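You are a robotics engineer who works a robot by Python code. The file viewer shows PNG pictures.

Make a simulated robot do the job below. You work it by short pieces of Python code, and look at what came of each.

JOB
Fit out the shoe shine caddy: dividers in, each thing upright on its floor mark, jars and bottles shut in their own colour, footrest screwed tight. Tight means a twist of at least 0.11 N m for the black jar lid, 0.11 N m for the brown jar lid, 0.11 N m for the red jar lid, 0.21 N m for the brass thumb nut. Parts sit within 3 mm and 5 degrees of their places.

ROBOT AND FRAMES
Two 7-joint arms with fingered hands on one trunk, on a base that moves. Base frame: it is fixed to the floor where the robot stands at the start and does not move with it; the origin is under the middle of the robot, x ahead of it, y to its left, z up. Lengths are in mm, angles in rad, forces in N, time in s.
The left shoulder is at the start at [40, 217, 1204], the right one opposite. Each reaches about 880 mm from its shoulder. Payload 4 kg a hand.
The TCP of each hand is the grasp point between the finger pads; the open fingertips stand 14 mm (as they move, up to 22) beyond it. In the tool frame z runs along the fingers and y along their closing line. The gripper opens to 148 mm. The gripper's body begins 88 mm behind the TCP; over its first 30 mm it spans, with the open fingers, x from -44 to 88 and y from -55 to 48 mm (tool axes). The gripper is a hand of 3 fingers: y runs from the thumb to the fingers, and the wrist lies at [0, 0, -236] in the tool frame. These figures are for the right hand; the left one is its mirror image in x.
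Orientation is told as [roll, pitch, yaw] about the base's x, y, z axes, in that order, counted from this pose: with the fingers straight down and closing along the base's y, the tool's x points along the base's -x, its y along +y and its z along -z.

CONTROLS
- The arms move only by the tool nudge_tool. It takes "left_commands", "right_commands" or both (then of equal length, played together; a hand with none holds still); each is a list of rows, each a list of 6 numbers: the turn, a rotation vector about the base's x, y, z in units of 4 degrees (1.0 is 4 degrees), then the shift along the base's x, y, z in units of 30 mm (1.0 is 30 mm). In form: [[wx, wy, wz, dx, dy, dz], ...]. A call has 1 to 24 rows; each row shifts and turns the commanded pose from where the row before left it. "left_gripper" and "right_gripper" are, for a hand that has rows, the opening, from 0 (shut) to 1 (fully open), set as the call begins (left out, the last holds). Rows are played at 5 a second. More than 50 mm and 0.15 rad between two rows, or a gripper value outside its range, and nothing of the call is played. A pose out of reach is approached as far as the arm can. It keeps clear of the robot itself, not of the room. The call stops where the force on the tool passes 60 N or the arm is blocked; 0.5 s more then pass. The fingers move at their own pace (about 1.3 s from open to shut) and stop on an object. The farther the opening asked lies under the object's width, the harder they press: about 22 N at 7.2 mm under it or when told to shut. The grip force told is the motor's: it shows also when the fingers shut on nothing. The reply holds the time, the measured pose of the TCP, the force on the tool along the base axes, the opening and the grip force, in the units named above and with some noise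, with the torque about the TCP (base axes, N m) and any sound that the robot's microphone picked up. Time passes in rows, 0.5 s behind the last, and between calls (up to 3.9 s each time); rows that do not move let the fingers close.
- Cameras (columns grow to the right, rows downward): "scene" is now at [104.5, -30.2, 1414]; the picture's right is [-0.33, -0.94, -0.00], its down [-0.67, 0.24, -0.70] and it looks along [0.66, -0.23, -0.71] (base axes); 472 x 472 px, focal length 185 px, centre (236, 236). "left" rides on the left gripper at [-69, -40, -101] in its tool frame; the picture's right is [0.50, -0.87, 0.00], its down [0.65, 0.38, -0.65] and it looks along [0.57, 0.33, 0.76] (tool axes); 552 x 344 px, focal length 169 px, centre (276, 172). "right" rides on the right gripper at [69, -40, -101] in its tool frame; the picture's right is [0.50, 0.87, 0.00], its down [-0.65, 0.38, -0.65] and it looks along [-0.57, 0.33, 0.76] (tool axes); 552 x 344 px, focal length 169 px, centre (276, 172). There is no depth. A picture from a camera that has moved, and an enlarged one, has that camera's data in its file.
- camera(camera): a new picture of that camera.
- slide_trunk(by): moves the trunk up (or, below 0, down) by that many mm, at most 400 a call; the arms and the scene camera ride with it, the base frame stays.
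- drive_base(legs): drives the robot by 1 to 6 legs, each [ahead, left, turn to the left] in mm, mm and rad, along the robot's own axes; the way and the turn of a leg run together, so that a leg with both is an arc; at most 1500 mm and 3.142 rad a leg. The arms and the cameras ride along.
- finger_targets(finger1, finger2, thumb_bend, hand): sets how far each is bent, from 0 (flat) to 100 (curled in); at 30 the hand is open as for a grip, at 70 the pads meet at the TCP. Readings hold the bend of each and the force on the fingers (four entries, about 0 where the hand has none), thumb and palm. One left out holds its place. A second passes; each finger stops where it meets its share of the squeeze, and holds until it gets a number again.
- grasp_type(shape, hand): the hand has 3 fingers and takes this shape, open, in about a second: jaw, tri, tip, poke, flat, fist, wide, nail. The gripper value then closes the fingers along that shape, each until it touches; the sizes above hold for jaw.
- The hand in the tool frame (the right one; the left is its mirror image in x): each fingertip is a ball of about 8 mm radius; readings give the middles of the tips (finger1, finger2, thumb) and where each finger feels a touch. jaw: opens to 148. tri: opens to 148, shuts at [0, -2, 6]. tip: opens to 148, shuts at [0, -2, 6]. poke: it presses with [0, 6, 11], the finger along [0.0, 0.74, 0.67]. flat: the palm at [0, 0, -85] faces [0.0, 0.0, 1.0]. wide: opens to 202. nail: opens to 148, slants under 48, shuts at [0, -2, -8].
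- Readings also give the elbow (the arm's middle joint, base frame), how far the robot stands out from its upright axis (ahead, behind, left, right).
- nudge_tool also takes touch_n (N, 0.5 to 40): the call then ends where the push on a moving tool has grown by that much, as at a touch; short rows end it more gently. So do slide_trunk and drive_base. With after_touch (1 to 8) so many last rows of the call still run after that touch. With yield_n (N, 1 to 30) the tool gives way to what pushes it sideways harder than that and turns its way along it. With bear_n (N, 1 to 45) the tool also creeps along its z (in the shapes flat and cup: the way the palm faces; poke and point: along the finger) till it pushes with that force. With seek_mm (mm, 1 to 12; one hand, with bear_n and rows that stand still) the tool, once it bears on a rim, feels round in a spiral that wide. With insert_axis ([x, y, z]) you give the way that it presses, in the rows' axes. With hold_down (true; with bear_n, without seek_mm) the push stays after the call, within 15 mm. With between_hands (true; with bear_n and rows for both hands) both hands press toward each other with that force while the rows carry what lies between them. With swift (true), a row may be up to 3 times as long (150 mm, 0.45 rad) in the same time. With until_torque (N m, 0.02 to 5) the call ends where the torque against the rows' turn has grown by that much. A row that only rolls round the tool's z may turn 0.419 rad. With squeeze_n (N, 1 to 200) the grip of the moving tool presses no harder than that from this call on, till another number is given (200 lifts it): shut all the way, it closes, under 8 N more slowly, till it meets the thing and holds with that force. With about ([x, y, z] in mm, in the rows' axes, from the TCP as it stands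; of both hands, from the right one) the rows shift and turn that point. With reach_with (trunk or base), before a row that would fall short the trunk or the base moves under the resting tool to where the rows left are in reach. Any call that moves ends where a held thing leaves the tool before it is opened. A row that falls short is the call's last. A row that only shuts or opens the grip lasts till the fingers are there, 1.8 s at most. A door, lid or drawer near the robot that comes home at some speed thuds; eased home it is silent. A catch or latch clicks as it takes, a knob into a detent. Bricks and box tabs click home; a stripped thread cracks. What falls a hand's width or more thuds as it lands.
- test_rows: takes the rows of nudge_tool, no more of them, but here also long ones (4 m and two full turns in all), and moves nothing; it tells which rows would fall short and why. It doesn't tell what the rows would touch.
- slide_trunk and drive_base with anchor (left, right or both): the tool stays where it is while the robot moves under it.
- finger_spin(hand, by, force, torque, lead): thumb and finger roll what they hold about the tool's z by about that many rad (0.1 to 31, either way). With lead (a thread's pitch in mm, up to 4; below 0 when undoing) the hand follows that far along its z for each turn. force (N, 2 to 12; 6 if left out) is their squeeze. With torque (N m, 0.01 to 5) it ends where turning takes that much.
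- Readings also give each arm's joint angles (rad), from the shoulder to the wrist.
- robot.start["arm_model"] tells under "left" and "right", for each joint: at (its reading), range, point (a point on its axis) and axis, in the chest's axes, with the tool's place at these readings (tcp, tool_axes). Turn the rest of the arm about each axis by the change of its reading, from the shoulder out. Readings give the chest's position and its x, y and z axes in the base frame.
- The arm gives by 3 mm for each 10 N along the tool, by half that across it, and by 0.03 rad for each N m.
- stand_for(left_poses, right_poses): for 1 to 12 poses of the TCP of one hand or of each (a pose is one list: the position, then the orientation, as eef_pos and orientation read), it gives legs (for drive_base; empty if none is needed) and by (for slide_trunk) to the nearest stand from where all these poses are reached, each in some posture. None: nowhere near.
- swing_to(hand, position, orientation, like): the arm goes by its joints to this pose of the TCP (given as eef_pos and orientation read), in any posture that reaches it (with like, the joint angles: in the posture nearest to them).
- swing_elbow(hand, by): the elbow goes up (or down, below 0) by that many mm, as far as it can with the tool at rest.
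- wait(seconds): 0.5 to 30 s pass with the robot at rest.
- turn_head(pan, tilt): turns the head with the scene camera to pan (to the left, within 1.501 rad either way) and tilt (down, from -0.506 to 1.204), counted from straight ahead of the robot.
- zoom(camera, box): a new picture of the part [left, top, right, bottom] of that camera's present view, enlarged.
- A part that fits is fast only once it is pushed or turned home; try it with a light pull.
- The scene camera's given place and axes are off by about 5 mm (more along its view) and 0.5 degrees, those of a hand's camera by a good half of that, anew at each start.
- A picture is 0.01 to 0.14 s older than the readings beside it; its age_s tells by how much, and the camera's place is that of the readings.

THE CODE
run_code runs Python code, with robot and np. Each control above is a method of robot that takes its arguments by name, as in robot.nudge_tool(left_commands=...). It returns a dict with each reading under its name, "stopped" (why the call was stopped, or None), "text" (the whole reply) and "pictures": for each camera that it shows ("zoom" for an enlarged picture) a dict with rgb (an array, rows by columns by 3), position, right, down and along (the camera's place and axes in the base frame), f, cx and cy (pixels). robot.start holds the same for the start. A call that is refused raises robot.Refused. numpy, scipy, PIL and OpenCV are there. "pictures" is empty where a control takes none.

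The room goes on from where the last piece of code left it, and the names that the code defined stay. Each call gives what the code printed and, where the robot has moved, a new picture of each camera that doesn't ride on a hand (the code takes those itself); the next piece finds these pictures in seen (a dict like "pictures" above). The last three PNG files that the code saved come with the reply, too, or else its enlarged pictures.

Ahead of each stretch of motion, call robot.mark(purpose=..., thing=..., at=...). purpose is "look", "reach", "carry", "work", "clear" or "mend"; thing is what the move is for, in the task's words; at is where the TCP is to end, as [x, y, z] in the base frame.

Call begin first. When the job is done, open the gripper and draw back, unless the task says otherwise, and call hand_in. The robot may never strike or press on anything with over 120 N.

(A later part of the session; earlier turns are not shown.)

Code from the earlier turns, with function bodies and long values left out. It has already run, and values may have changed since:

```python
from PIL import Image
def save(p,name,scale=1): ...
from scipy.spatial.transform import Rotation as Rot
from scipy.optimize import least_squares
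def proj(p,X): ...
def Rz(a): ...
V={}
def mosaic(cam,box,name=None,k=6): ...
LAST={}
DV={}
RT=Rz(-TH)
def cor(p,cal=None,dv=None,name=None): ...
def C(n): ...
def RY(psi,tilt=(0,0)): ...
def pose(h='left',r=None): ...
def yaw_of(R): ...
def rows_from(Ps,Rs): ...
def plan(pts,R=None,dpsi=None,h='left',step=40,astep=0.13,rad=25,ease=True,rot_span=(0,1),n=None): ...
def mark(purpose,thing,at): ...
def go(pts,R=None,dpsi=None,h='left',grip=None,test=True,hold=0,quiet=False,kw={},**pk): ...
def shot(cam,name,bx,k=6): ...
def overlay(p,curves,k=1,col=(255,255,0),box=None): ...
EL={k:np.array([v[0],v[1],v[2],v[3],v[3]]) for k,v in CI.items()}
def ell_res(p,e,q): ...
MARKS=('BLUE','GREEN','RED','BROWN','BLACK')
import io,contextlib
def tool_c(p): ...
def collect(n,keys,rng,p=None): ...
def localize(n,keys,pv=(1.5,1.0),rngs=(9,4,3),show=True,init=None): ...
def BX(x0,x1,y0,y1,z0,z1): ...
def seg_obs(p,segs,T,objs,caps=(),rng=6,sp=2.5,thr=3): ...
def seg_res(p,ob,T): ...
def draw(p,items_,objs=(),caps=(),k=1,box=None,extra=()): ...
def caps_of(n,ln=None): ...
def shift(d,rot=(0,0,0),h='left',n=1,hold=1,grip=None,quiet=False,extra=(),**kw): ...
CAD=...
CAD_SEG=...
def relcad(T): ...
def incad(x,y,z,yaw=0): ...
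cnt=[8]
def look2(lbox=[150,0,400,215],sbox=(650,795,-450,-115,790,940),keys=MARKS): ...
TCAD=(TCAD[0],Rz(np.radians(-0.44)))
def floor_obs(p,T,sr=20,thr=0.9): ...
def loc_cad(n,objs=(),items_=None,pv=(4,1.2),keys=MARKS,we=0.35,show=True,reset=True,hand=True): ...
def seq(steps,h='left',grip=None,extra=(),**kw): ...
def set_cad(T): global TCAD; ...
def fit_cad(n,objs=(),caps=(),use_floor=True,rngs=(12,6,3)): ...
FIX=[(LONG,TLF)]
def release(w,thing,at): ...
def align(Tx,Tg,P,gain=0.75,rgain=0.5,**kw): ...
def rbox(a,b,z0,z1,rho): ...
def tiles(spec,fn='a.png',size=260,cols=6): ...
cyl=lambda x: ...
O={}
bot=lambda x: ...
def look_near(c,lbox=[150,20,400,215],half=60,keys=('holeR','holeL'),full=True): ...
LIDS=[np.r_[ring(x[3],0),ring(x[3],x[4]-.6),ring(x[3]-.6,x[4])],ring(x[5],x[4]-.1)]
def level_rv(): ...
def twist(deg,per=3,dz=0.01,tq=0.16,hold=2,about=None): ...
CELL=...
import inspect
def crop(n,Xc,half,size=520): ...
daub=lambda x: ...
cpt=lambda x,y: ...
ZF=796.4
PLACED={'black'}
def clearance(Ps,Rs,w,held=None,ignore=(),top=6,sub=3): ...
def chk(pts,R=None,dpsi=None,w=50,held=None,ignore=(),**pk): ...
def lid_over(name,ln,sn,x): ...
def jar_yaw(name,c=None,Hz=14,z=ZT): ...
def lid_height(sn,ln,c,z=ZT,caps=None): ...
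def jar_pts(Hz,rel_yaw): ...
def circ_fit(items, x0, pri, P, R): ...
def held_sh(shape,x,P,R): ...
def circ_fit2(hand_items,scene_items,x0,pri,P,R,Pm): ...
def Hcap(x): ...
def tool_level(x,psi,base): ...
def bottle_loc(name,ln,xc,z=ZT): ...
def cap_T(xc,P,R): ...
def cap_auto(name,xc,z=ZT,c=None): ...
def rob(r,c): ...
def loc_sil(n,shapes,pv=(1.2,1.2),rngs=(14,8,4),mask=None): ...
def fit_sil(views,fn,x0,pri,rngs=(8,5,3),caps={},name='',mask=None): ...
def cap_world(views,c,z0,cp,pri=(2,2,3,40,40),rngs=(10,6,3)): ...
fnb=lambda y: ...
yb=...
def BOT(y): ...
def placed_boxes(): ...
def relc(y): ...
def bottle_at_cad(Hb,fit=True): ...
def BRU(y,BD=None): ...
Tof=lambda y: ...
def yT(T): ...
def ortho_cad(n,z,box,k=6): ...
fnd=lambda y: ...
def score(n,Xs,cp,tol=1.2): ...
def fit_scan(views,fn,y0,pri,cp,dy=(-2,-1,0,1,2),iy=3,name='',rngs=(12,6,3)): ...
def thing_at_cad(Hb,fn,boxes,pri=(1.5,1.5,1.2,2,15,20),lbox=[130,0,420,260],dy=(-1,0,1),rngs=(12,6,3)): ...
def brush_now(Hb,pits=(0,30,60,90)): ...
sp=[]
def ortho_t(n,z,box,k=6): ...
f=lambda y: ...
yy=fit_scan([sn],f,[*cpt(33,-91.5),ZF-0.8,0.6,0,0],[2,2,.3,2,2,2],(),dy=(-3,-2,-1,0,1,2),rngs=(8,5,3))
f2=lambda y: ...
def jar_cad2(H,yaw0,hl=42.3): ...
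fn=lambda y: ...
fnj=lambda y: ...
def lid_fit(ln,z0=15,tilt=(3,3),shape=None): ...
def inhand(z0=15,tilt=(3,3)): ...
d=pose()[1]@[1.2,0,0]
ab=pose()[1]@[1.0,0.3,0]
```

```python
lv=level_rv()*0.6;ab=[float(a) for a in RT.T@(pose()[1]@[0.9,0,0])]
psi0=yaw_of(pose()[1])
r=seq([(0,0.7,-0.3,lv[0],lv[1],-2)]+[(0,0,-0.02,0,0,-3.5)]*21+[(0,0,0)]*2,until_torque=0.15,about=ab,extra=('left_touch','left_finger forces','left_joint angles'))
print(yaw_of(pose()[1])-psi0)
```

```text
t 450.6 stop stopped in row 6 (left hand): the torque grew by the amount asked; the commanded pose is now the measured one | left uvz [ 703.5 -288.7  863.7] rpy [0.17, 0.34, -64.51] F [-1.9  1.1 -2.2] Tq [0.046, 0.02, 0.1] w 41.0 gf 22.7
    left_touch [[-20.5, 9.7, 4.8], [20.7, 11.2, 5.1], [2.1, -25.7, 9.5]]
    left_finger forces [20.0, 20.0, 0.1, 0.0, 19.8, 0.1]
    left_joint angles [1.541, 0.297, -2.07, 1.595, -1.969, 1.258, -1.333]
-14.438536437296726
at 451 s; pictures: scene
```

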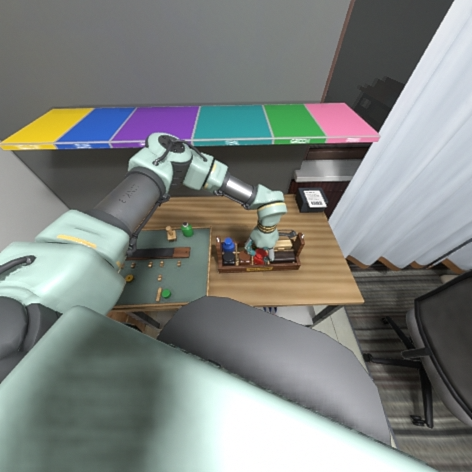

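```python
ab=[float(a) for a in RT.T@(pose()[1]@[0.9,0,0])];psi0=yaw_of(pose()[1])
r=seq([(0.3,0,0,0,0,-1.5)]+[(0,0,0,0,0,-1.5)]*15+[(0,0,0)]*2,until_torque=0.15,about=ab,extra=('left_touch','left_finger forces'))
print(yaw_of(pose()[1])-psi0);x=inhand(13.5,(8,8))
```

```text
t 455.4 stop stopped in row 13 (left hand): the torque grew by the amount asked; the commanded pose is now the measured one | left uvz [ 702.5 -290.2  864.5] rpy [0.06, -0.11, -81.06] F [-3.1 -0.1 -2.1] Tq [-0.076, 0.076, 0.16] w 40.5 gf 22.0
    left_touch [[-18.0, 11.6, 4.0], [21.5, 11.0, 5.1], [-0.5, -22.4, 5.4]]
    left_finger forces [19.1, 19.3, 0.0, 0.0, 22.9, 0.0]
-16.5584802792808
in hand 250 [ 1.8  0.7 12.6  7.8 19.2]
at 455 s; pictures: scene, a.png
```

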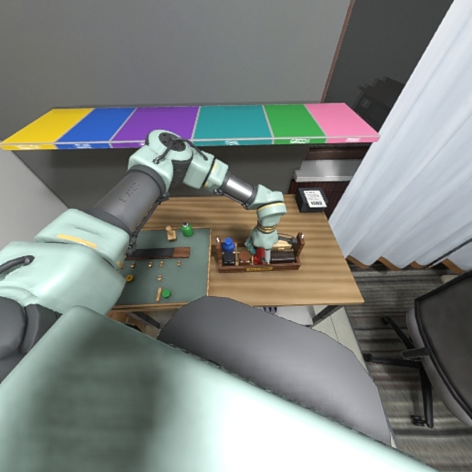

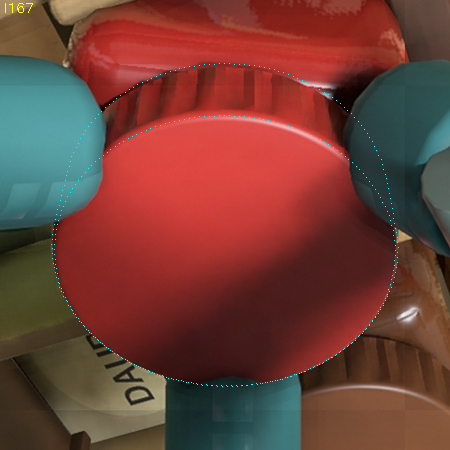

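```python
ab=[float(a) for a in RT.T@(pose()[1]@[1.5,0.5,0])]
r=seq([(-0.2,0,0,0,0,-1.5)]*3+[(0,0,0)]*3,until_torque=0.12,about=ab,extra=('left_touch','left_finger forces','left_mean force'))
print(r.get('heard'))
ln,sn=look2();a=overlay(C(ln),[],0.5);b=overlay(C(sn),[],a.shape[0]/V[sn]['rgb'].shape[0]);h=min(len(a),len(b));Image.fromarray(np.hstack([a[:h],b[:h]])).save('b.png')
```

```text
t 457.5 stop None | left uvz [ 701.5 -289.7  862.8] rpy [0.29, -0.34, -85.36] F [-2.1 -1.3 -3.1] Tq [-0.07, 0.036, 0.25] w 40.9 gf 22.0
    left_touch [[-17.6, 11.3, 4.0], [21.8, 11.1, 4.7], [-0.3, -21.5, 6.6]]
    left_finger forces [19.5, 20.5, 0.1, 0.1, 22.4, 0.0]
    left_mean force [-2.36, -0.52, -2.25]
None
no features
at 458 s; pictures: scene, b.png
```

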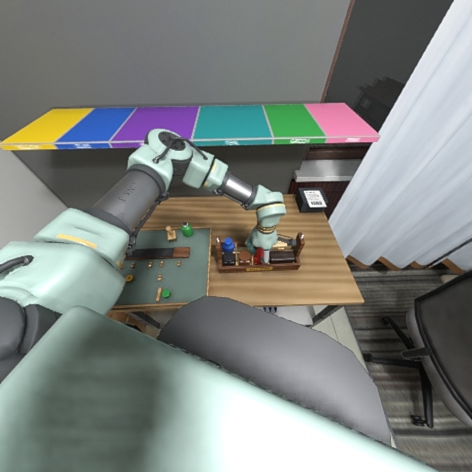

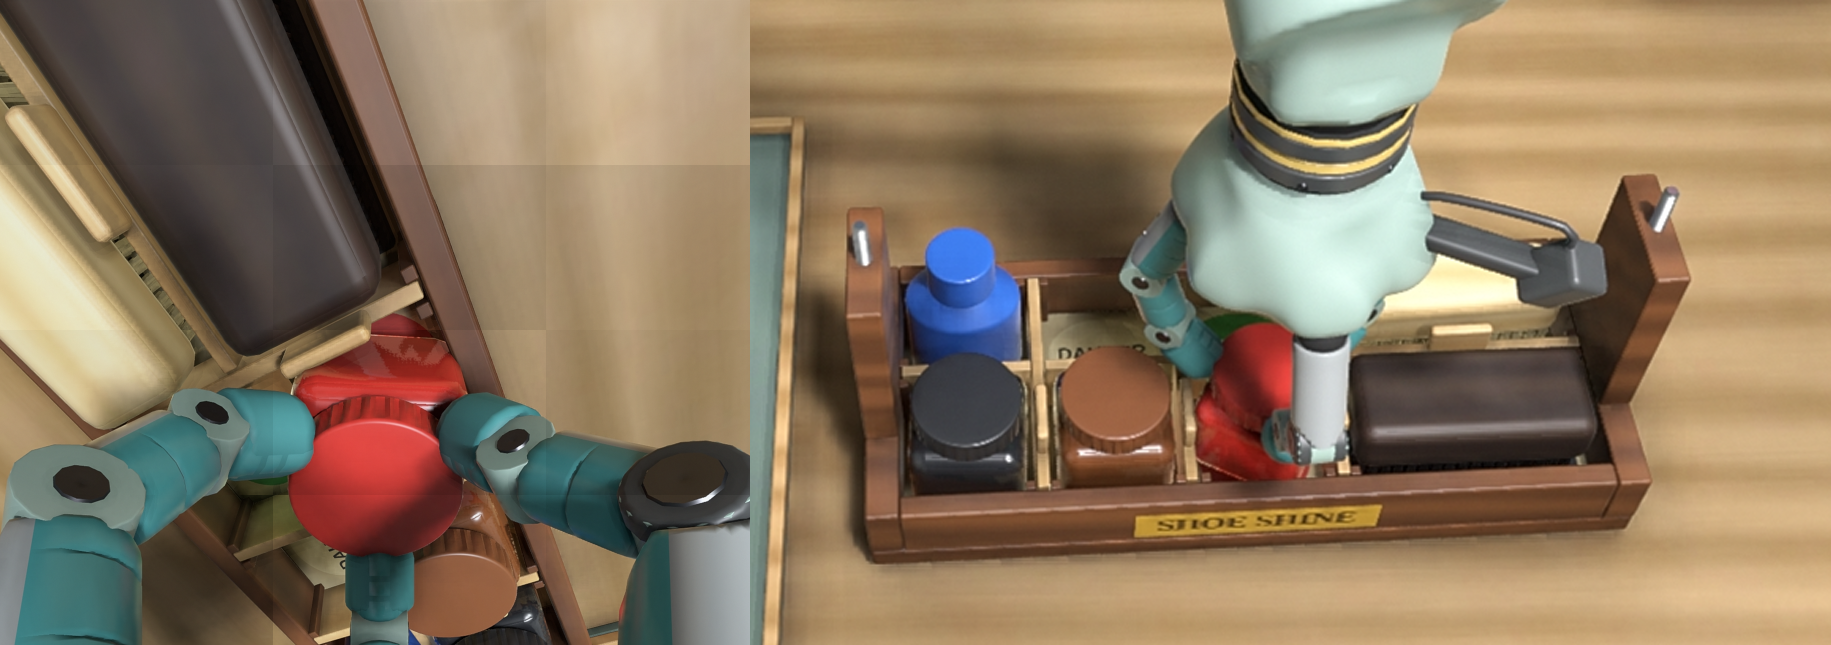

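```python
mark('carry','red jar',(702.8,-288,855))
ab=[float(a) for a in RT.T@(pose()[1]@[1.5,0.5,0])]
st=[(0.2,0.4,0,0,0,5),(0,0.4,0,0,0,8),(0,0.3,1,0,0,8),(0,0,4,0,0,7),(0,0,8,0,0,2),(0,0,10),(0,0,10),(0,0,7,0,0,3),(0,0,2,0,0,6)]+[(0,0,0,0,0,8.1)]*10+[(0,0,0)]
r=seq(st,about=ab,extra=('left_touch','left_finger forces'))
Hj=inhand(13,(8,8))[:3]
ln,sn,lc=jar_cad2(Hj,0.6)
```

```text
t 461.9 stop None | left uvz [ 704.4 -285.4  906.8] rpy [0.63, 0.0, 34.39] F [-1.3 -0.5 -1.5] Tq [-0.004, 0.009, -0.01] w 40.5 gf 21.9
    left_touch [[-18.9, 12.4, 4.9], [21.4, 12.1, 4.7], [-0.2, -20.9, 6.1]]
    left_finger forces [17.8, 23.1, 0.1, 0.1, 20.3, 0.0]
in hand 286 [ 1.9  1.9 13.3  6.1 30.3]
no features
l170 [(56, 0.07), (120, 0.96)] [ 1.2 -0.2  6.8  1.   1.1  0.3] sd [1.4 1.1 0.9 0.3 0.3 0.1]
lid in caddy [-25.3  -1.8  97.2] tool [ 704.4 -285.9  907. ] 34.20047750632448
at 462 s; pictures: scene, a.png
```

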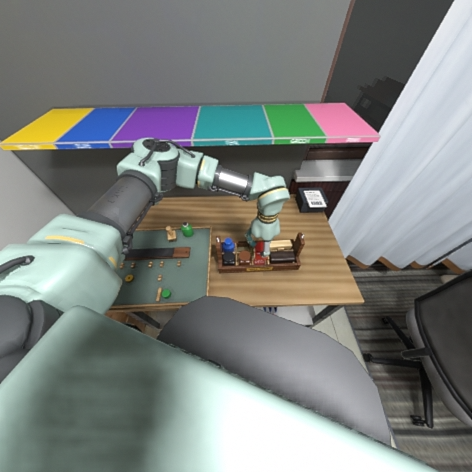

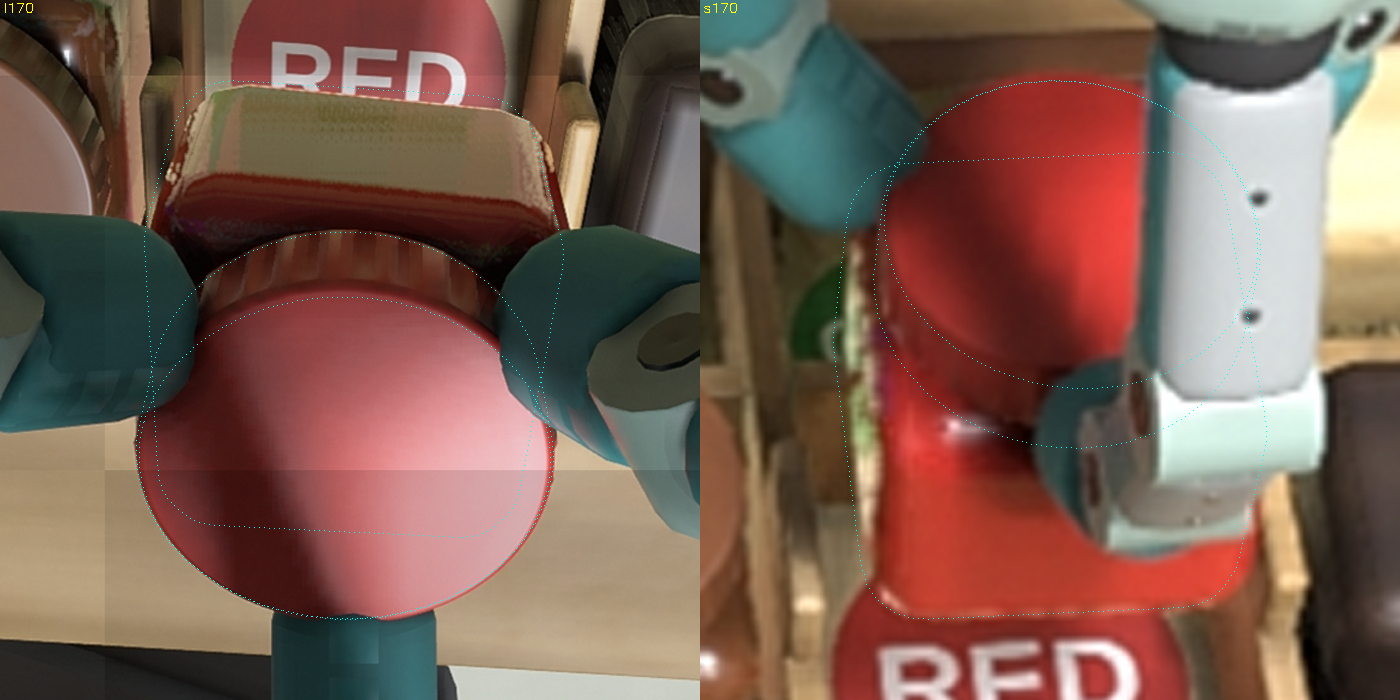

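```python
def JARF(y):
    Rt=Rot.from_rotvec([y[4]/1000,y[5]/1000,0]).as_matrix()@Rz(np.radians(y[3]));return [X@Rt.T+y[:3] for X in [rbox(47.2,47.2,0,42,7.8)]+[Z+[0,0,42.3] for Z in LIDS]]
cp=caps_of(ln);y=fit_scan([ln,sn],JARF,[lc[0]+.3,lc[1]-1.2,lc[2]-42.3,-1.5,-25,0],[1.5,1.5,1,2,20,20],cp,dy=(-3,-2,-1,0,1,2));print(relc(y))
tiles([(ln,JARF(y)),(sn,JARF(y))],size=700,cols=2)
```

```text
379 [700.2, -286.3, 851.2, 0.1, -22.7, 30.7]
[-26.9  -2.8  54.8  -0.5  -1.3   1.8]
at 462 s; pictures: a.png
```

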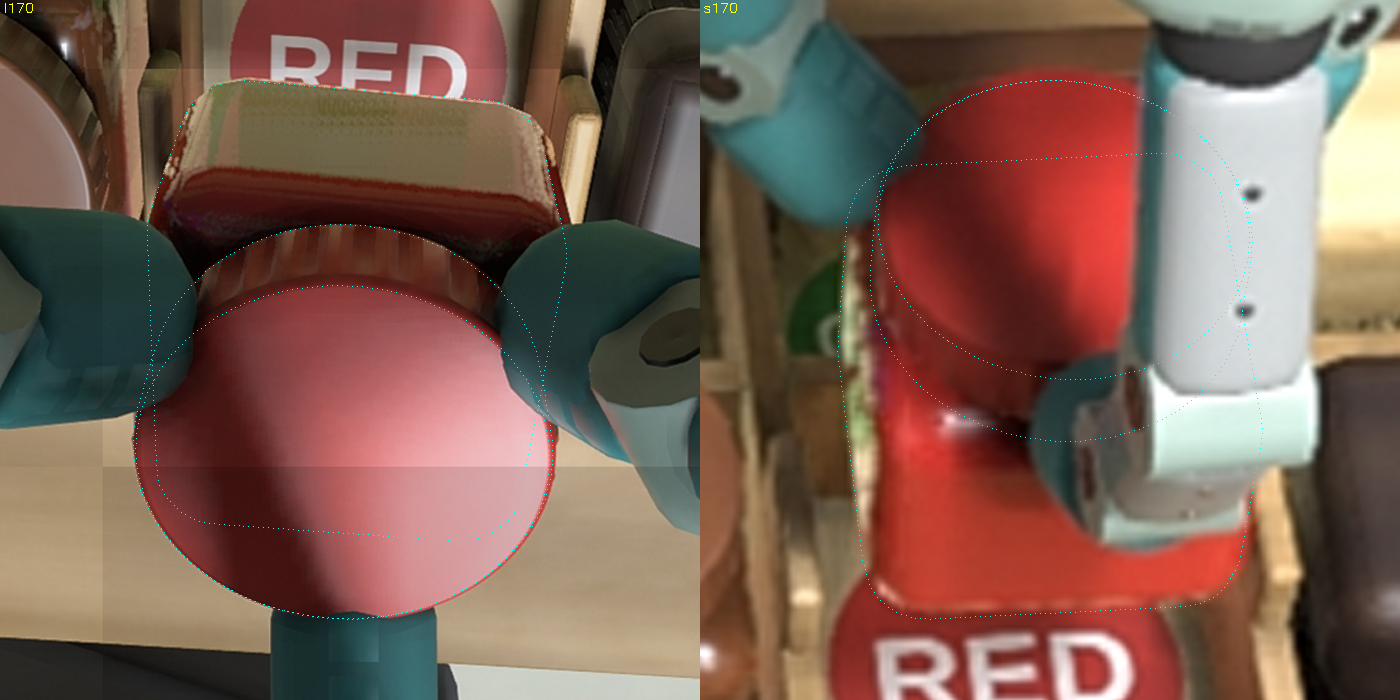

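```python
P,R=tool_c(C(ln));y[0]+=0.5;Tn=Tof(y);Hb=(R.T@(Tn[0]-P),R.T@Tn[1])
d,rv=align(Tn,incad(-24.25,-4.5,50),P,gain=0.85,rgain=0.75)
r=seq([(*d,*rv),(0,0,-8),(0,0,-10),(0,0,-10),(0,0,-9),(0,0,-5)],touch_n=3)
JBX=[BX(-24,24,-24,24,0,54)]
y,P,R,ln,sn=thing_at_cad(Hb,JARF,JBX,pri=(1,1,1,2,8,8),lbox=[150,0,400,215],dy=(0,),rngs=(8,4))
print('lid',TCAD[1].T@(Tof(y)[0]+Tof(y)[1]@[0,0,48]-TCAD[0]),'tips',[ (TCAD[1].T@(P+R@np.array(t)-TCAD[0])) for t in LAST['left_fingertips']])
```

```text
move [ 0.5 -2.4 -4.7] [0.98, -1.31, 0.4]
t 464.4 stop None | left uvz [ 704.9 -288.6  859.6] rpy [0.11, -1.66, 34.79] F [ 0.2 -0.1 -1.7] Tq [0.062, -0.017, 0.02] w 40.7 gf 21.7
no features
l171 [(48, 0.18), (182, 1.8)] [12.  -0.   5.7 -0.2  1.9  1. ] sd [1.9 1.1 1.1 0.2 0.3 0.2]
by hand pose [-25.   -5.2   6.8  -0.1  -0.7  -0.4]
 346 [701.8, -288.7, 803.4, 0.4, -11.5, -10.7]
fit [-25.3  -5.2   6.9  -0.2  -0.7  -0.6]
lid [-25.8  -4.7  54.9] tips [array([-12.2,  19.3,  57.8]), array([-51. ,  -7.5,  56.2]), array([ -9.8, -25.6,  58.2])]
at 464 s; pictures: scene, a.png
```

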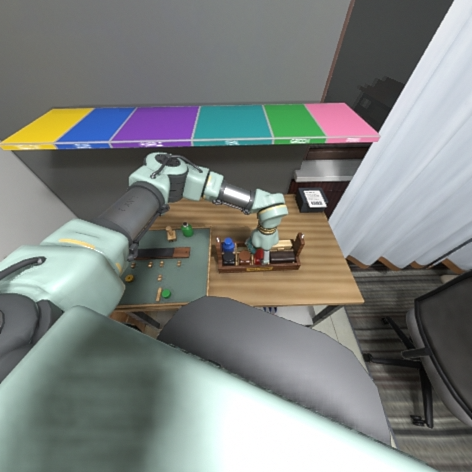

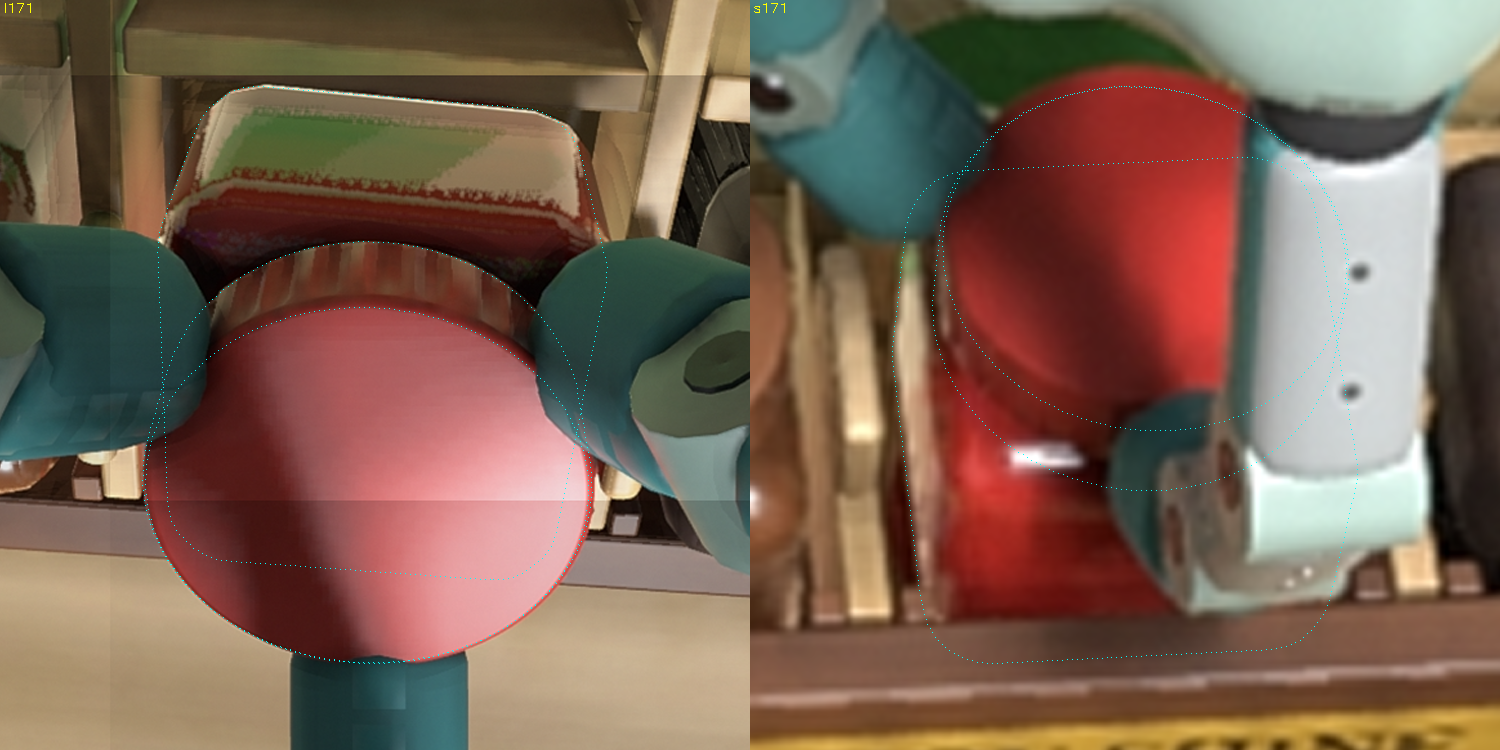

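```python
r=seq([(0,0.2,-2),(0,0,-2),(0,0,-1.2)],touch_n=2,extra=('left_touch',))
release(48,'red jar',(704.9,-288.4,890))
r=seq([(0,0,3),(0,0,7),(0,0,12),(0,0,14)],extra=('left_finger forces',))
PLACED.add('red');EL.pop('RED',None)
ln,sn=look_near((700,-200,850),lbox=[150,0,400,215],full=True);localize(sn,('holeR','holeL','GREEN'))
save(V[sn],'a.png',1.0);save(V[ln],'b.png',0.55)
```

```text
t 465.3 stop None | left uvz [ 704.6 -288.1  854.6] rpy [0.11, -1.66, 34.79] F [-0.4 -0.2 -1.7] Tq [0.016, 0.039, 0.0] w 41.1 gf 22.2
    left_touch [[-17.4, 12.2, 3.9], [22.6, 11.0, 3.8], [0.1, -20.5, 5.3]]
released: w 45.9 gf 0.0 max finger force 0.4 F [-0.9, -0.7, -0.6]
t 467.7 stop None | left uvz [ 705.1 -288.6  889.4] rpy [0.06, -1.66, 34.9] F [ 0.2 -0.4 -0.2] Tq [-0.017, 0.014, -0.02] w 47.8 gf 0.1
    left_finger forces [0.0, 0.1, 0.0, 0.0, 0.0, 0.0]
s172 {'holeR': 24} rms 0.46 [-0.1 -0.1 -0.  -0.   0.1 -0.1]
at 468 s; pictures: scene, a.png, b.png
```

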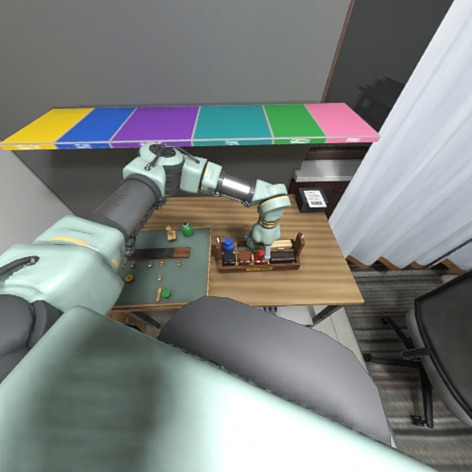

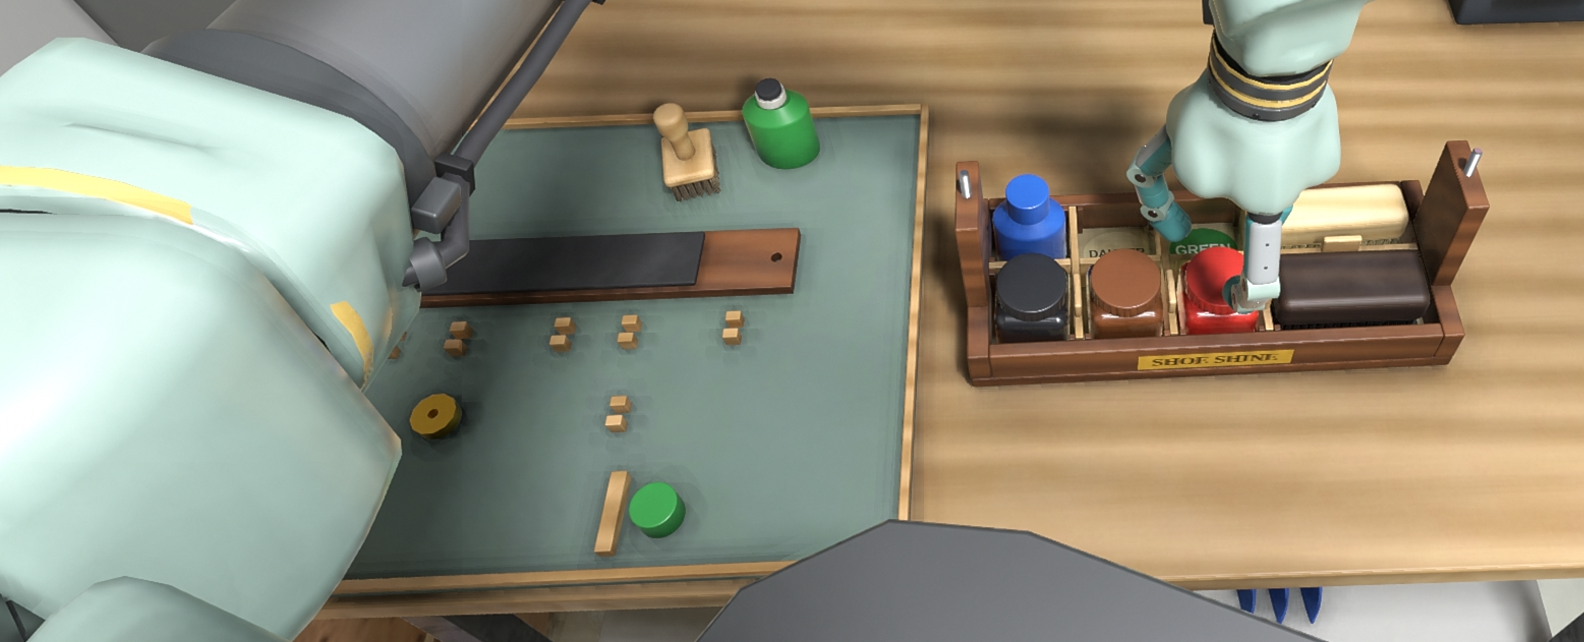

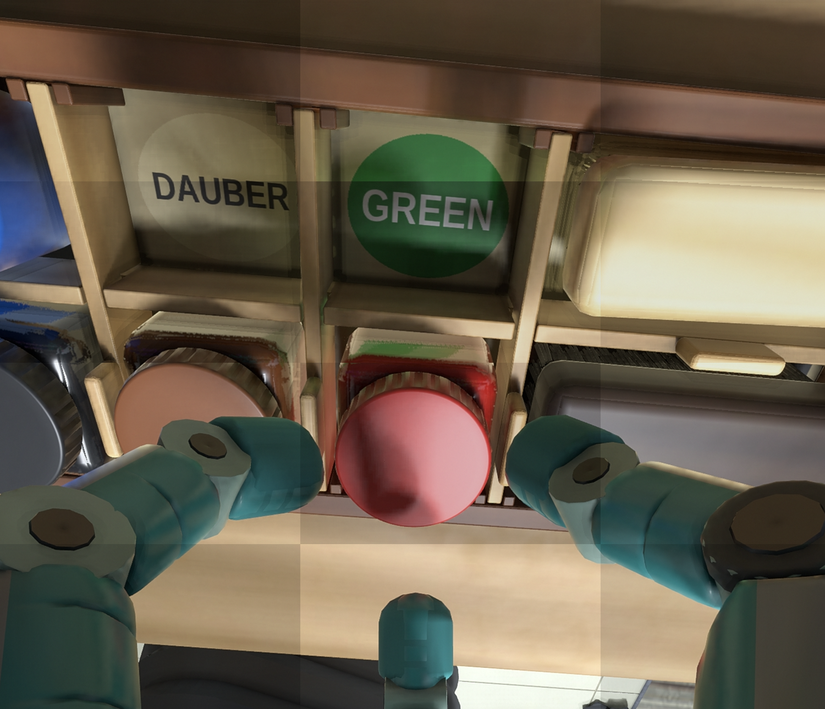

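```python
cp=caps_of(ln);T0=TCAD
fit_cad(sn,FIX+placed_boxes(),cp)
loc_cad(ln,FIX+placed_boxes(),pv=(1.2,1.2),keys=['GREEN']);cp=caps_of(ln)
sp=[]
for k in('BROWN','RED'):
    fn=lambda y:[X+[*cpt(y[0],y[1]),ZF+42.2] for X in LIDS]
    y=fit_sil([ln,sn],fn,CELL[k],[3,3],rngs=(8,5,3),caps={ln:cp,sn:cp},name=k);sp+=[(ln,fn(y)),(sn,fn(y))]
f=lambda y:BRU(y,O['pale'][3:]);yy=fit_scan([ln,sn],f,[*cpt(33,-91.5),ZF-0.8,2.2,0,0],[2,2,.3,2,2,2],cp,dy=(-1,0,1),rngs=(8,5,3));print('pale',relc(yy))
b=O['greenb'].copy();fnb=lambda y:bot([y[0],y[1],*b[2:9],y[2]]);yb=fit_sil([sn],fnb,[b[0],b[1],b[9]],[5,5,3],name='green bottle')
gc=fit_sil([sn],cyl,O['greencap'],[5,5,.3,.5],name='greencap')
dd=O['daub'].copy();fd=lambda y:daub([*y,*dd[3:]]);ydd=fit_sil([sn],fd,dd[:3],[4,4,3],name='daub')
tiles(sp+[(ln,f(yy)),(sn,fnb(yb)),(sn,cyl(gc)),(sn,fd(ydd))],size=330,cols=4)
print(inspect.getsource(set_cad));print(len(FIX),[np.round(relcad(T)[0],1) for _,T in FIX])
a=draw(C(ln),[(CAD_SEG,TCAD)],[(CAD,TCAD)]+FIX+placed_boxes(),cp,0.8);Image.fromarray(a).save('b.png')
```

```text
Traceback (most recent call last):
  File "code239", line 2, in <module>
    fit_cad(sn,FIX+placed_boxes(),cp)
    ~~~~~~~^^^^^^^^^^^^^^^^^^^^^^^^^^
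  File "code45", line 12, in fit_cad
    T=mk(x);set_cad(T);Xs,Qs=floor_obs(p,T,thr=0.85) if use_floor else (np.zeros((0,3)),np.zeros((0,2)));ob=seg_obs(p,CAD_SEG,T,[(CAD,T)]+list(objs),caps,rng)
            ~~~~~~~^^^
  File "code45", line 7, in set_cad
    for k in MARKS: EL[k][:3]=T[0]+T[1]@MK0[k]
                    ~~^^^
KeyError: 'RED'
at 468 s; pictures: none, as the robot has not moved
```

```python
print(MARKS)
MARKS=[k for k in MARKS if k in EL]
fit_cad(sn,FIX+placed_boxes(),cp)
loc_cad(ln,FIX+placed_boxes(),pv=(1.2,1.2),keys=['GREEN']);cp=caps_of(ln)
sp=[]
for k in('BROWN','RED'):
    fn=lambda y:[X+[*cpt(y[0],y[1]),ZF+42.2] for X in LIDS]
    y=fit_sil([ln,sn],fn,CELL[k],[3,3],rngs=(8,5,3),caps={ln:cp,sn:cp},name=k);sp+=[(ln,fn(y)),(sn,fn(y))]
f=lambda y:BRU(y,O['pale'][3:]);yy=fit_scan([ln,sn],f,[*cpt(33,-91.5),ZF-0.8,2.2,0,0],[2,2,.3,2,2,2],cp,dy=(-1,0,1),rngs=(8,5,3));print('pale',relc(yy))
b=O['greenb'].copy();fnb=lambda y:bot([y[0],y[1],*b[2:9],y[2]]);yb=fit_sil([sn],fnb,[b[0],b[1],b[9]],[5,5,3],name='green bottle')
gc=fit_sil([sn],cyl,O['greencap'],[5,5,.3,.5],name='greencap')
dd=O['daub'].copy();fd=lambda y:daub([*y,*dd[3:]]);ydd=fit_sil([sn],fd,dd[:3],[4,4,3],name='daub')
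tiles(sp+[(ln,f(yy)),(sn,fnb(yb)),(sn,cyl(gc)),(sn,fd(ydd))],size=330,cols=4)
print(len(FIX),[np.round(relcad(T)[0],1) for _,T in FIX])
a=draw(C(ln),[(CAD_SEG,TCAD)],[(CAD,TCAD)]+FIX+placed_boxes(),cp,0.8);Image.fromarray(a).save('b.png')
```

```text
('BLUE', 'GREEN', 'RED', 'BROWN', 'BLACK')
caddy [ 726.7 -283.3  796.4] 0.57 10 0.22
l172 [(28, 0.08), (199, 1.96), (20, 0.23)] [21.1  0.5  2.5 -1.1  3.6  2.2] sd [1.8 1.4 1.2 0.4 0.3 0.2]
BROWN [-23.7, 56.4] med 0.75 317
RED [-24.6, -4.7] med 0.89 422
 313 [760.2, -374.0, 796.4, 2.2, -0.9, -0.0]
pale [ 32.5 -91.1  -0.1   1.6  -0.1  -0. ]
green bottle [869.0, 20.5, -6.3] med 0.26 100
greencap [584.1, 64.0, 13.9, 19.3] med 0.11 48
daub [845.6, 87.5, 15.0] med 0.48 77
4 [array([ 7.2,  0.7, -0. ]), array([  0.4, -35. ,   0. ]), array([ 0.1, 26.1,  0. ]), array([ 0.8, 87.1,  0. ])]
at 468 s; pictures: a.png, b.png
```

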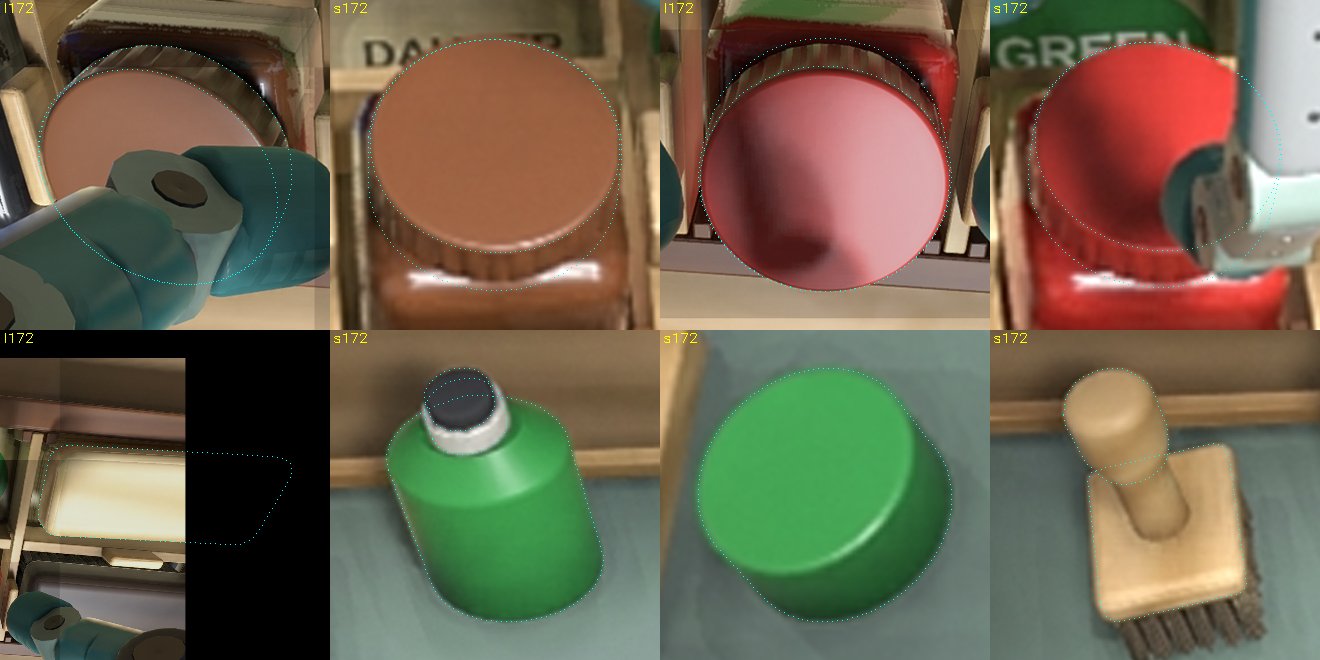

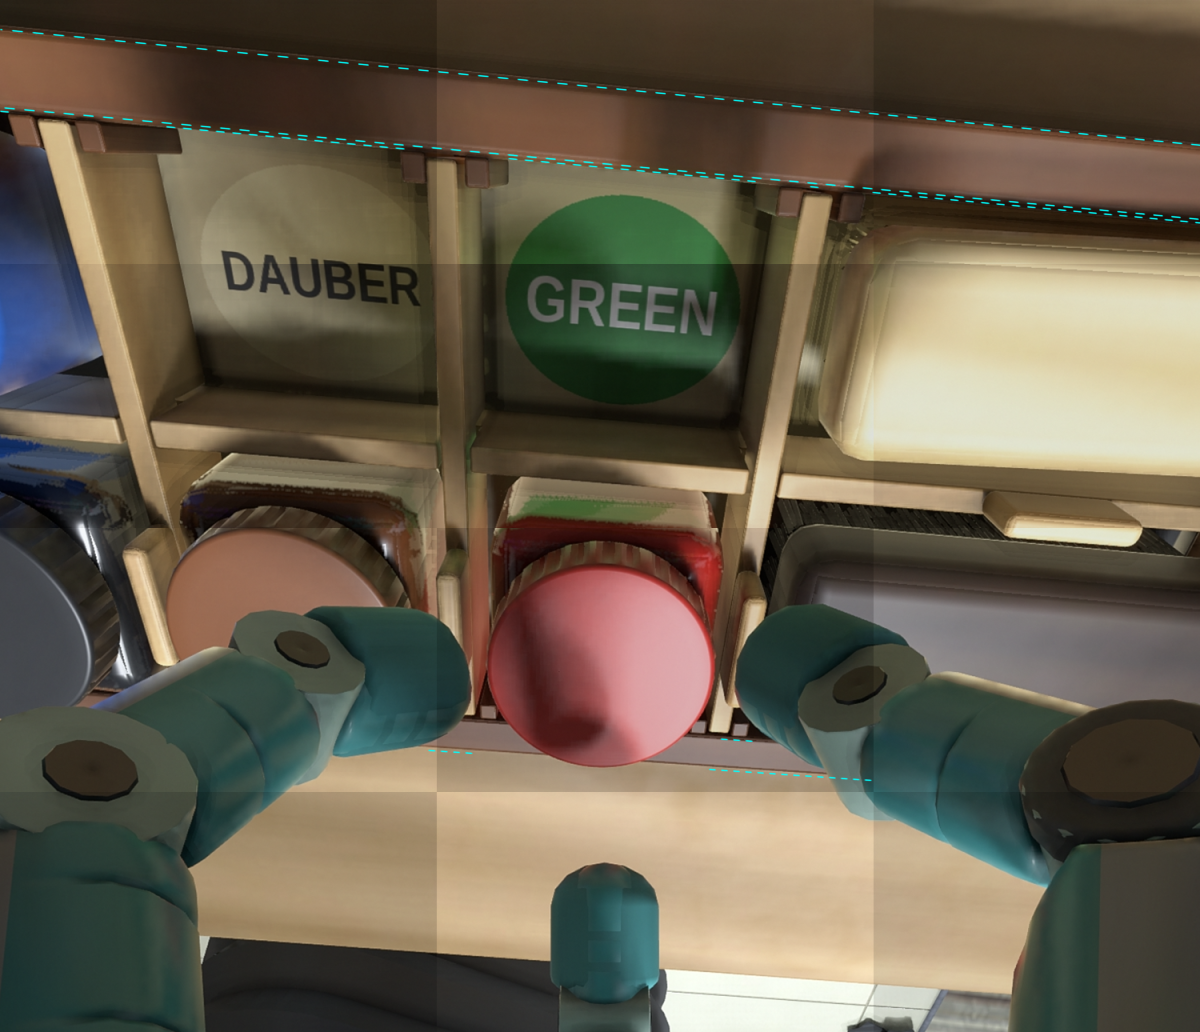

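```python
def loc_cad(n,objs=(),items_=None,pv=(1.2,1.2),keys=('GREEN',),we=0.35,show=True,reset=True,hand=True):
    if reset: DV[n]=np.zeros(6)
    items_=[(CAD_SEG,TCAD)] if items_ is None else items_
    for rng in(12,6,4):
        p=C(n);caps=caps_of(n) if hand is True else (hand or ());Xs,Qs=floor_obs(p,TCAD);Xw=Xs@TCAD[1].T+TCAD[0]
        obs=[(seg_obs(p,s,T,[(CAD,TCAD)]+list(objs),caps,rng),T) for s,T in items_];eo=collect(n,keys,rng);cc=max(1,rng/4)
        def f(x,parts=False):
            p=cor(V[n],None,x);L=[rob((proj(p,Xw)-Qs).ravel()*2,cc) if len(Xw) else np.zeros(0),rob(np.concatenate([seg_res(p,o,T) for o,T in obs]+[[]])*we,cc),rob(np.concatenate([ell_res(p,EL[k],q)*2 for k,q in eo.items()]+[[]]),cc),x/np.repeat(pv,3)*1.5]
            return L if parts else np.concatenate(L)
        s=least_squares(f,DV[n]);DV[n]=s.x
    if show:
        L=f(s.x,True);print(n,[(len(a),round(float(np.median(np.abs(a)))/w,2)) for a,w in zip(L,(2,we,2)) if len(a)],DV[n])
m=mosaic('left',[150,0,500,215],'l172w');m['state']=dict(LAST);loc_cad('l172w',FIX+placed_boxes());cp=caps_of('l172w')
f=lambda y:BRU(y,O['pale'][3:]);yy=fit_scan(['l172w',sn],f,[*cpt(33,-91.5),ZF-0.8,2.2,0,0],[2,2,.5,2,2,2],cp,dy=(-1,0,1),rngs=(8,5,3));print('pale',relc(yy))
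Image.fromarray(np.vstack([ortho_cad('l172w',29.6,(-10,70,-150,-20)),ortho_cad('l172w',39,(-10,70,-150,-20))])).save('a.png')
tiles([('l172w',f(yy)),(sn,f(yy))],fn='b.png',size=600,cols=2)
```

```text
l172w [(34, 0.1), (353, 1.5), (20, 0.34)] [ 0.5 -0.8  2.  -0.7  0.3 -0.3]
 498 [760.7, -374.2, 795.7, 2.2, 1.8, -0.1]
pale [ 33.1 -91.3  -0.7   1.6   0.1  -0. ]
at 468 s; pictures: a.png, b.png
```

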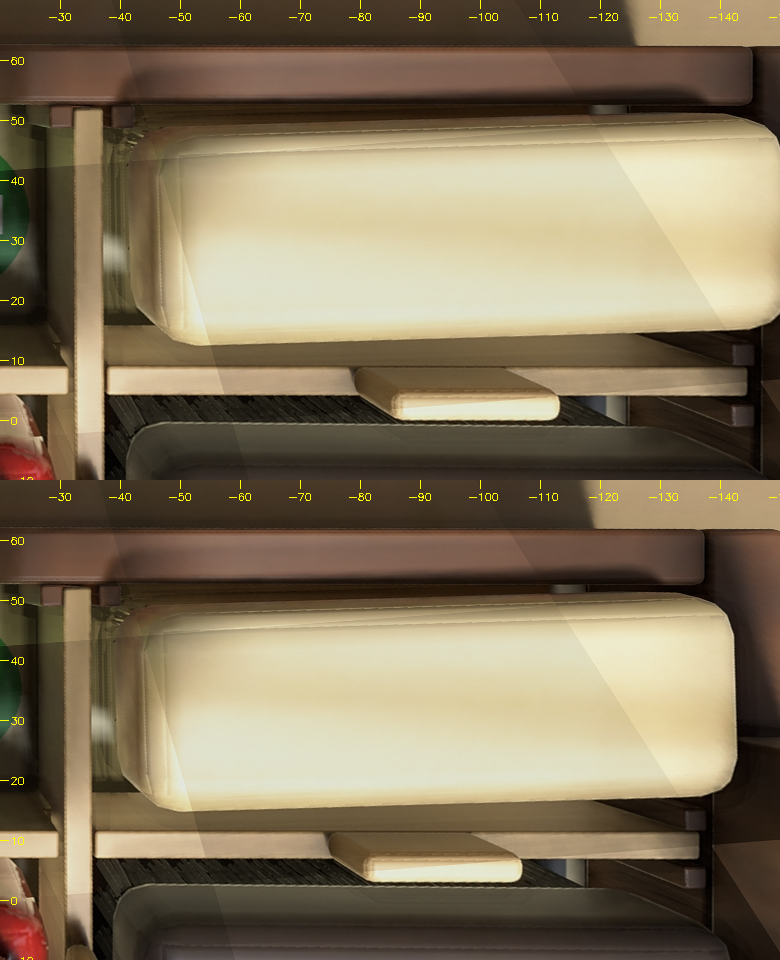

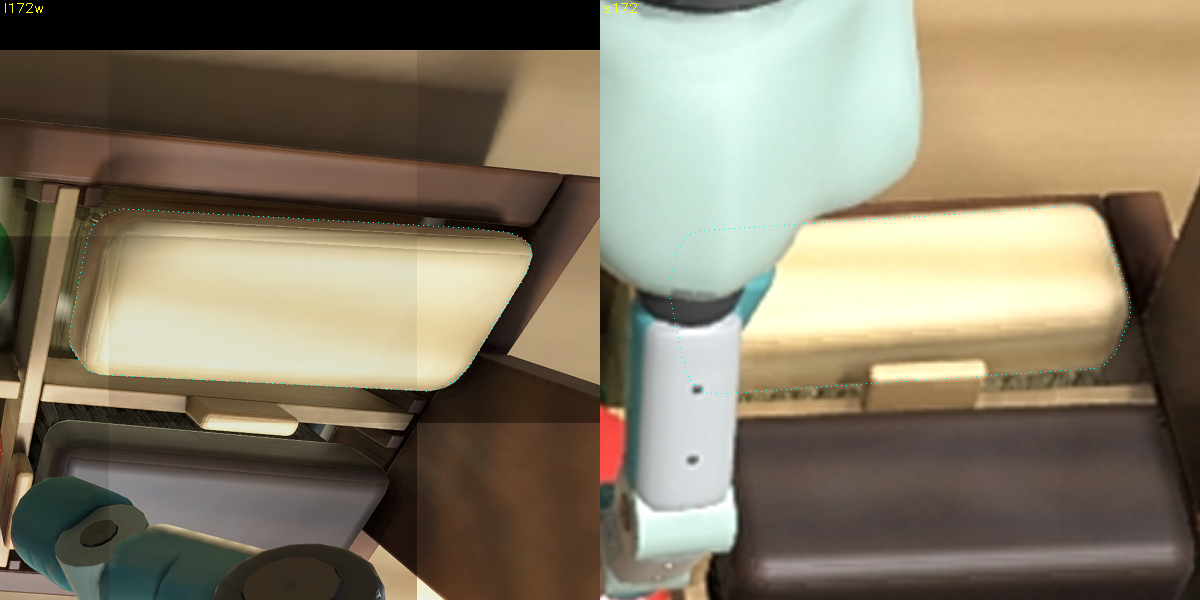

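```python
O['greenb'][[0,1]]=yb[:2];O['greencap']=gc
P,R=pose();Wc=P+R@[0,0,-236]
shot('scene','sw',(Wc[0]-110,Wc[0]+110,Wc[1]-110,Wc[1]+260,Wc[2]-120,Wc[2]+120));DV['sw']=np.zeros(6)
shot('right','rw',(Wc[0]-130,Wc[0]+130,Wc[1]-110,Wc[1]+260,Wc[2]-140,Wc[2]+120));DV['rw']=np.zeros(6)
ims=[]
for n in('sw','rw'):
    q=crop(n,Wc,150,750);e1=np.cross(Wc-q['position'],[0,0,1]);e1/=np.linalg.norm(e1);a=np.linspace(0,2*np.pi,60)
    cs=[Wc+np.c_[45*np.cos(a),45*np.sin(a),0*a+h] for h in(0,60)]+[np.array([Wc-[0,0,100],Wc+[0,0,80]])]
    ims.append(overlay(q,cs,1,(255,0,0)))
Image.fromarray(np.hstack(ims)).save('a.png');print(Wc)
```

```text
[ 699.6 -292.7 1125.3]
at 468 s; pictures: a.png
```

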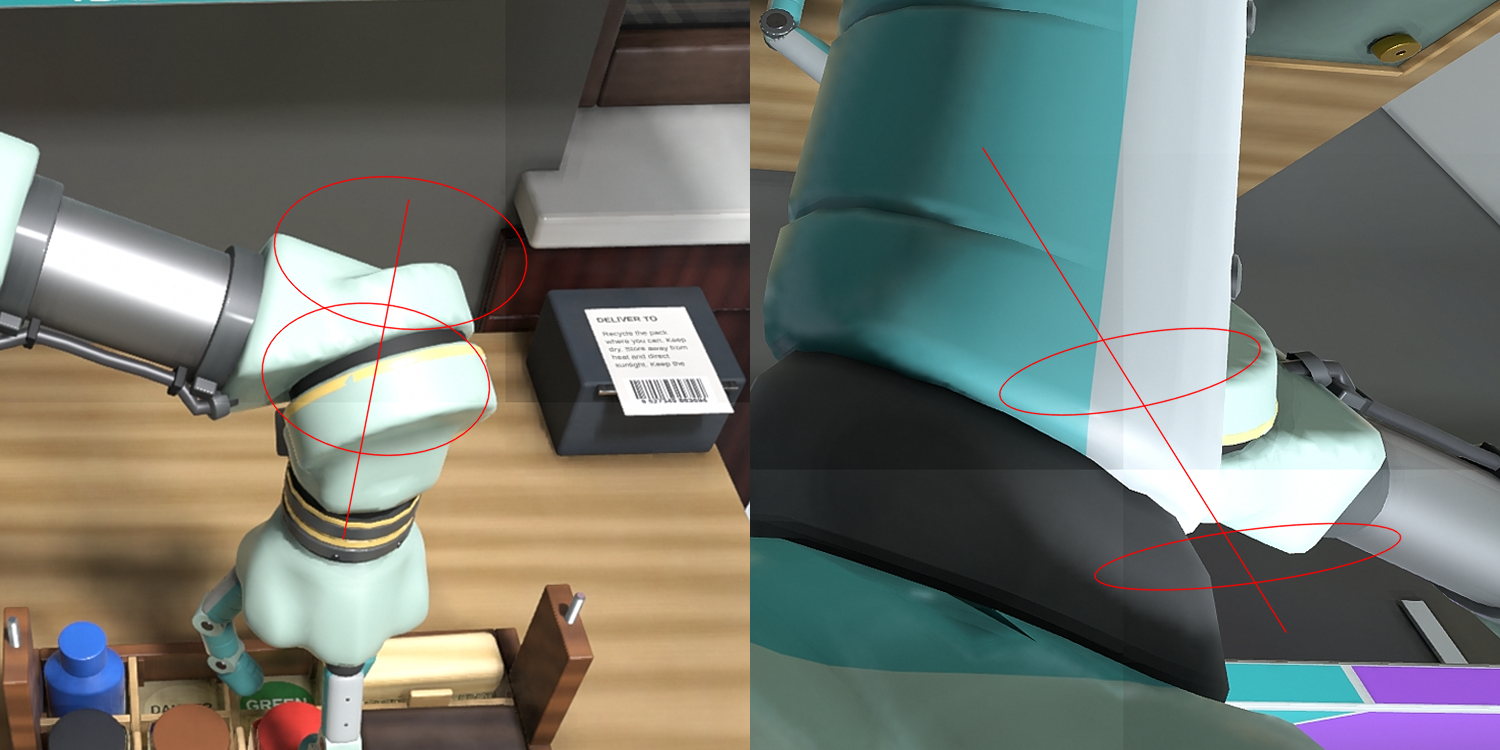

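```python
c=O['greenb'];pts=[(800,-265,905),(822,-150,905),(822,-20,880),(822,20.5,866),(c[0],c[1],866)]
pk=dict(step=35,rad=20)
chk(pts,RY(30),None,46,**pk)
Ps,Rs=plan(pts,RY(30),**pk);print(robot.test_rows(left_commands=rows_from(Ps,Rs))['text'])
```

```text
clear: [('greenb', 7.8, [846, 19, 866]), ('post+1', 12.4, [822, -126, 900]), ('daub', 15.2, [828, 17, 867]), ('shelf', 18.0, [869, 20, 866]), ('blueb', 19.2, [818, -171, 905]), ('red', 23.3, [705, -289, 889])] 14 rows
every row is in reach
left fingertips at the last pose, as now bent (base frame): [[832.0, -303.0, 861.0], [777.0, -310.0, 860.0], [811.0, -354.0, 860.0]]
at 468 s; pictures: scene
```

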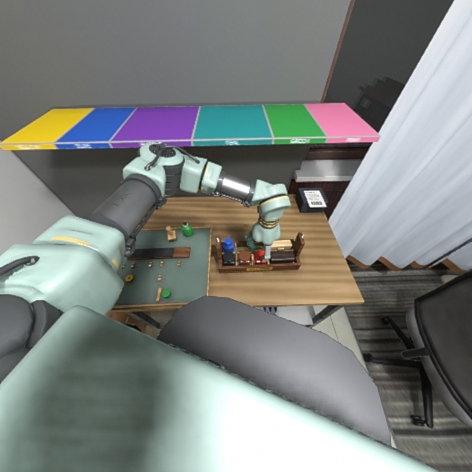

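```python
pts=[(800,-265,905),(822,-150,905),(822,-30,890),(835,17,880),(c[0]-4,c[1],875),(c[0],c[1],868)]
pk=dict(step=35,rad=25)
chk(pts,RY(30),None,46,**pk)
mark('reach','green bottle',(c[0],c[1],858))
r=go(pts,RY(30),grip=44,hold=1,**pk)
ln,sn=look_near((c[0],c[1],840),lbox=[190,20,370,215],full=False)
P,R=loc_sil(ln,bot(O['greenb']),pv=(1.2,0.8));cp=caps_of(ln)
yg=fit_scan([ln,sn],lambda y:bot([y[0],y[1],*O['greenb'][2:9],y[2]]),[c[0],c[1],c[9]],[1,1,3],cp,dy=(-4,-2,0,2,4),iy=2,name='green')
tiles([(ln,bot(O['greenb'])),(sn,bot(O['greenb']))],size=600,cols=2)
```

```text
clear: [('greenb', 8.5, [851, 17, 877]), ('shelf', 12.5, [859, 20, 876]), ('post+1', 12.6, [821, -131, 902]), ('blueb', 19.3, [819, -164, 905]), ('red', 23.3, [705, -289, 889]), ('brown', 27.4, [705, -289, 889])] 14 rows
t 471.9 stop None | left uvz [868.8  18.7 868.2] rpy [0.17, -0.23, 29.92] F [ 0.2  0.4 -0.1] Tq [0.013, -0.005, -0.01] w 43.3 gf 0.1
l173 loc [ 0.5 -0.2 -0.1 -0.1 -0.3  0.9] med 0.79 328 tool [867.3  19.3 866.8]
green 267 [869.0, 20.5, -6.0]
at 472 s; pictures: scene, a.png
```

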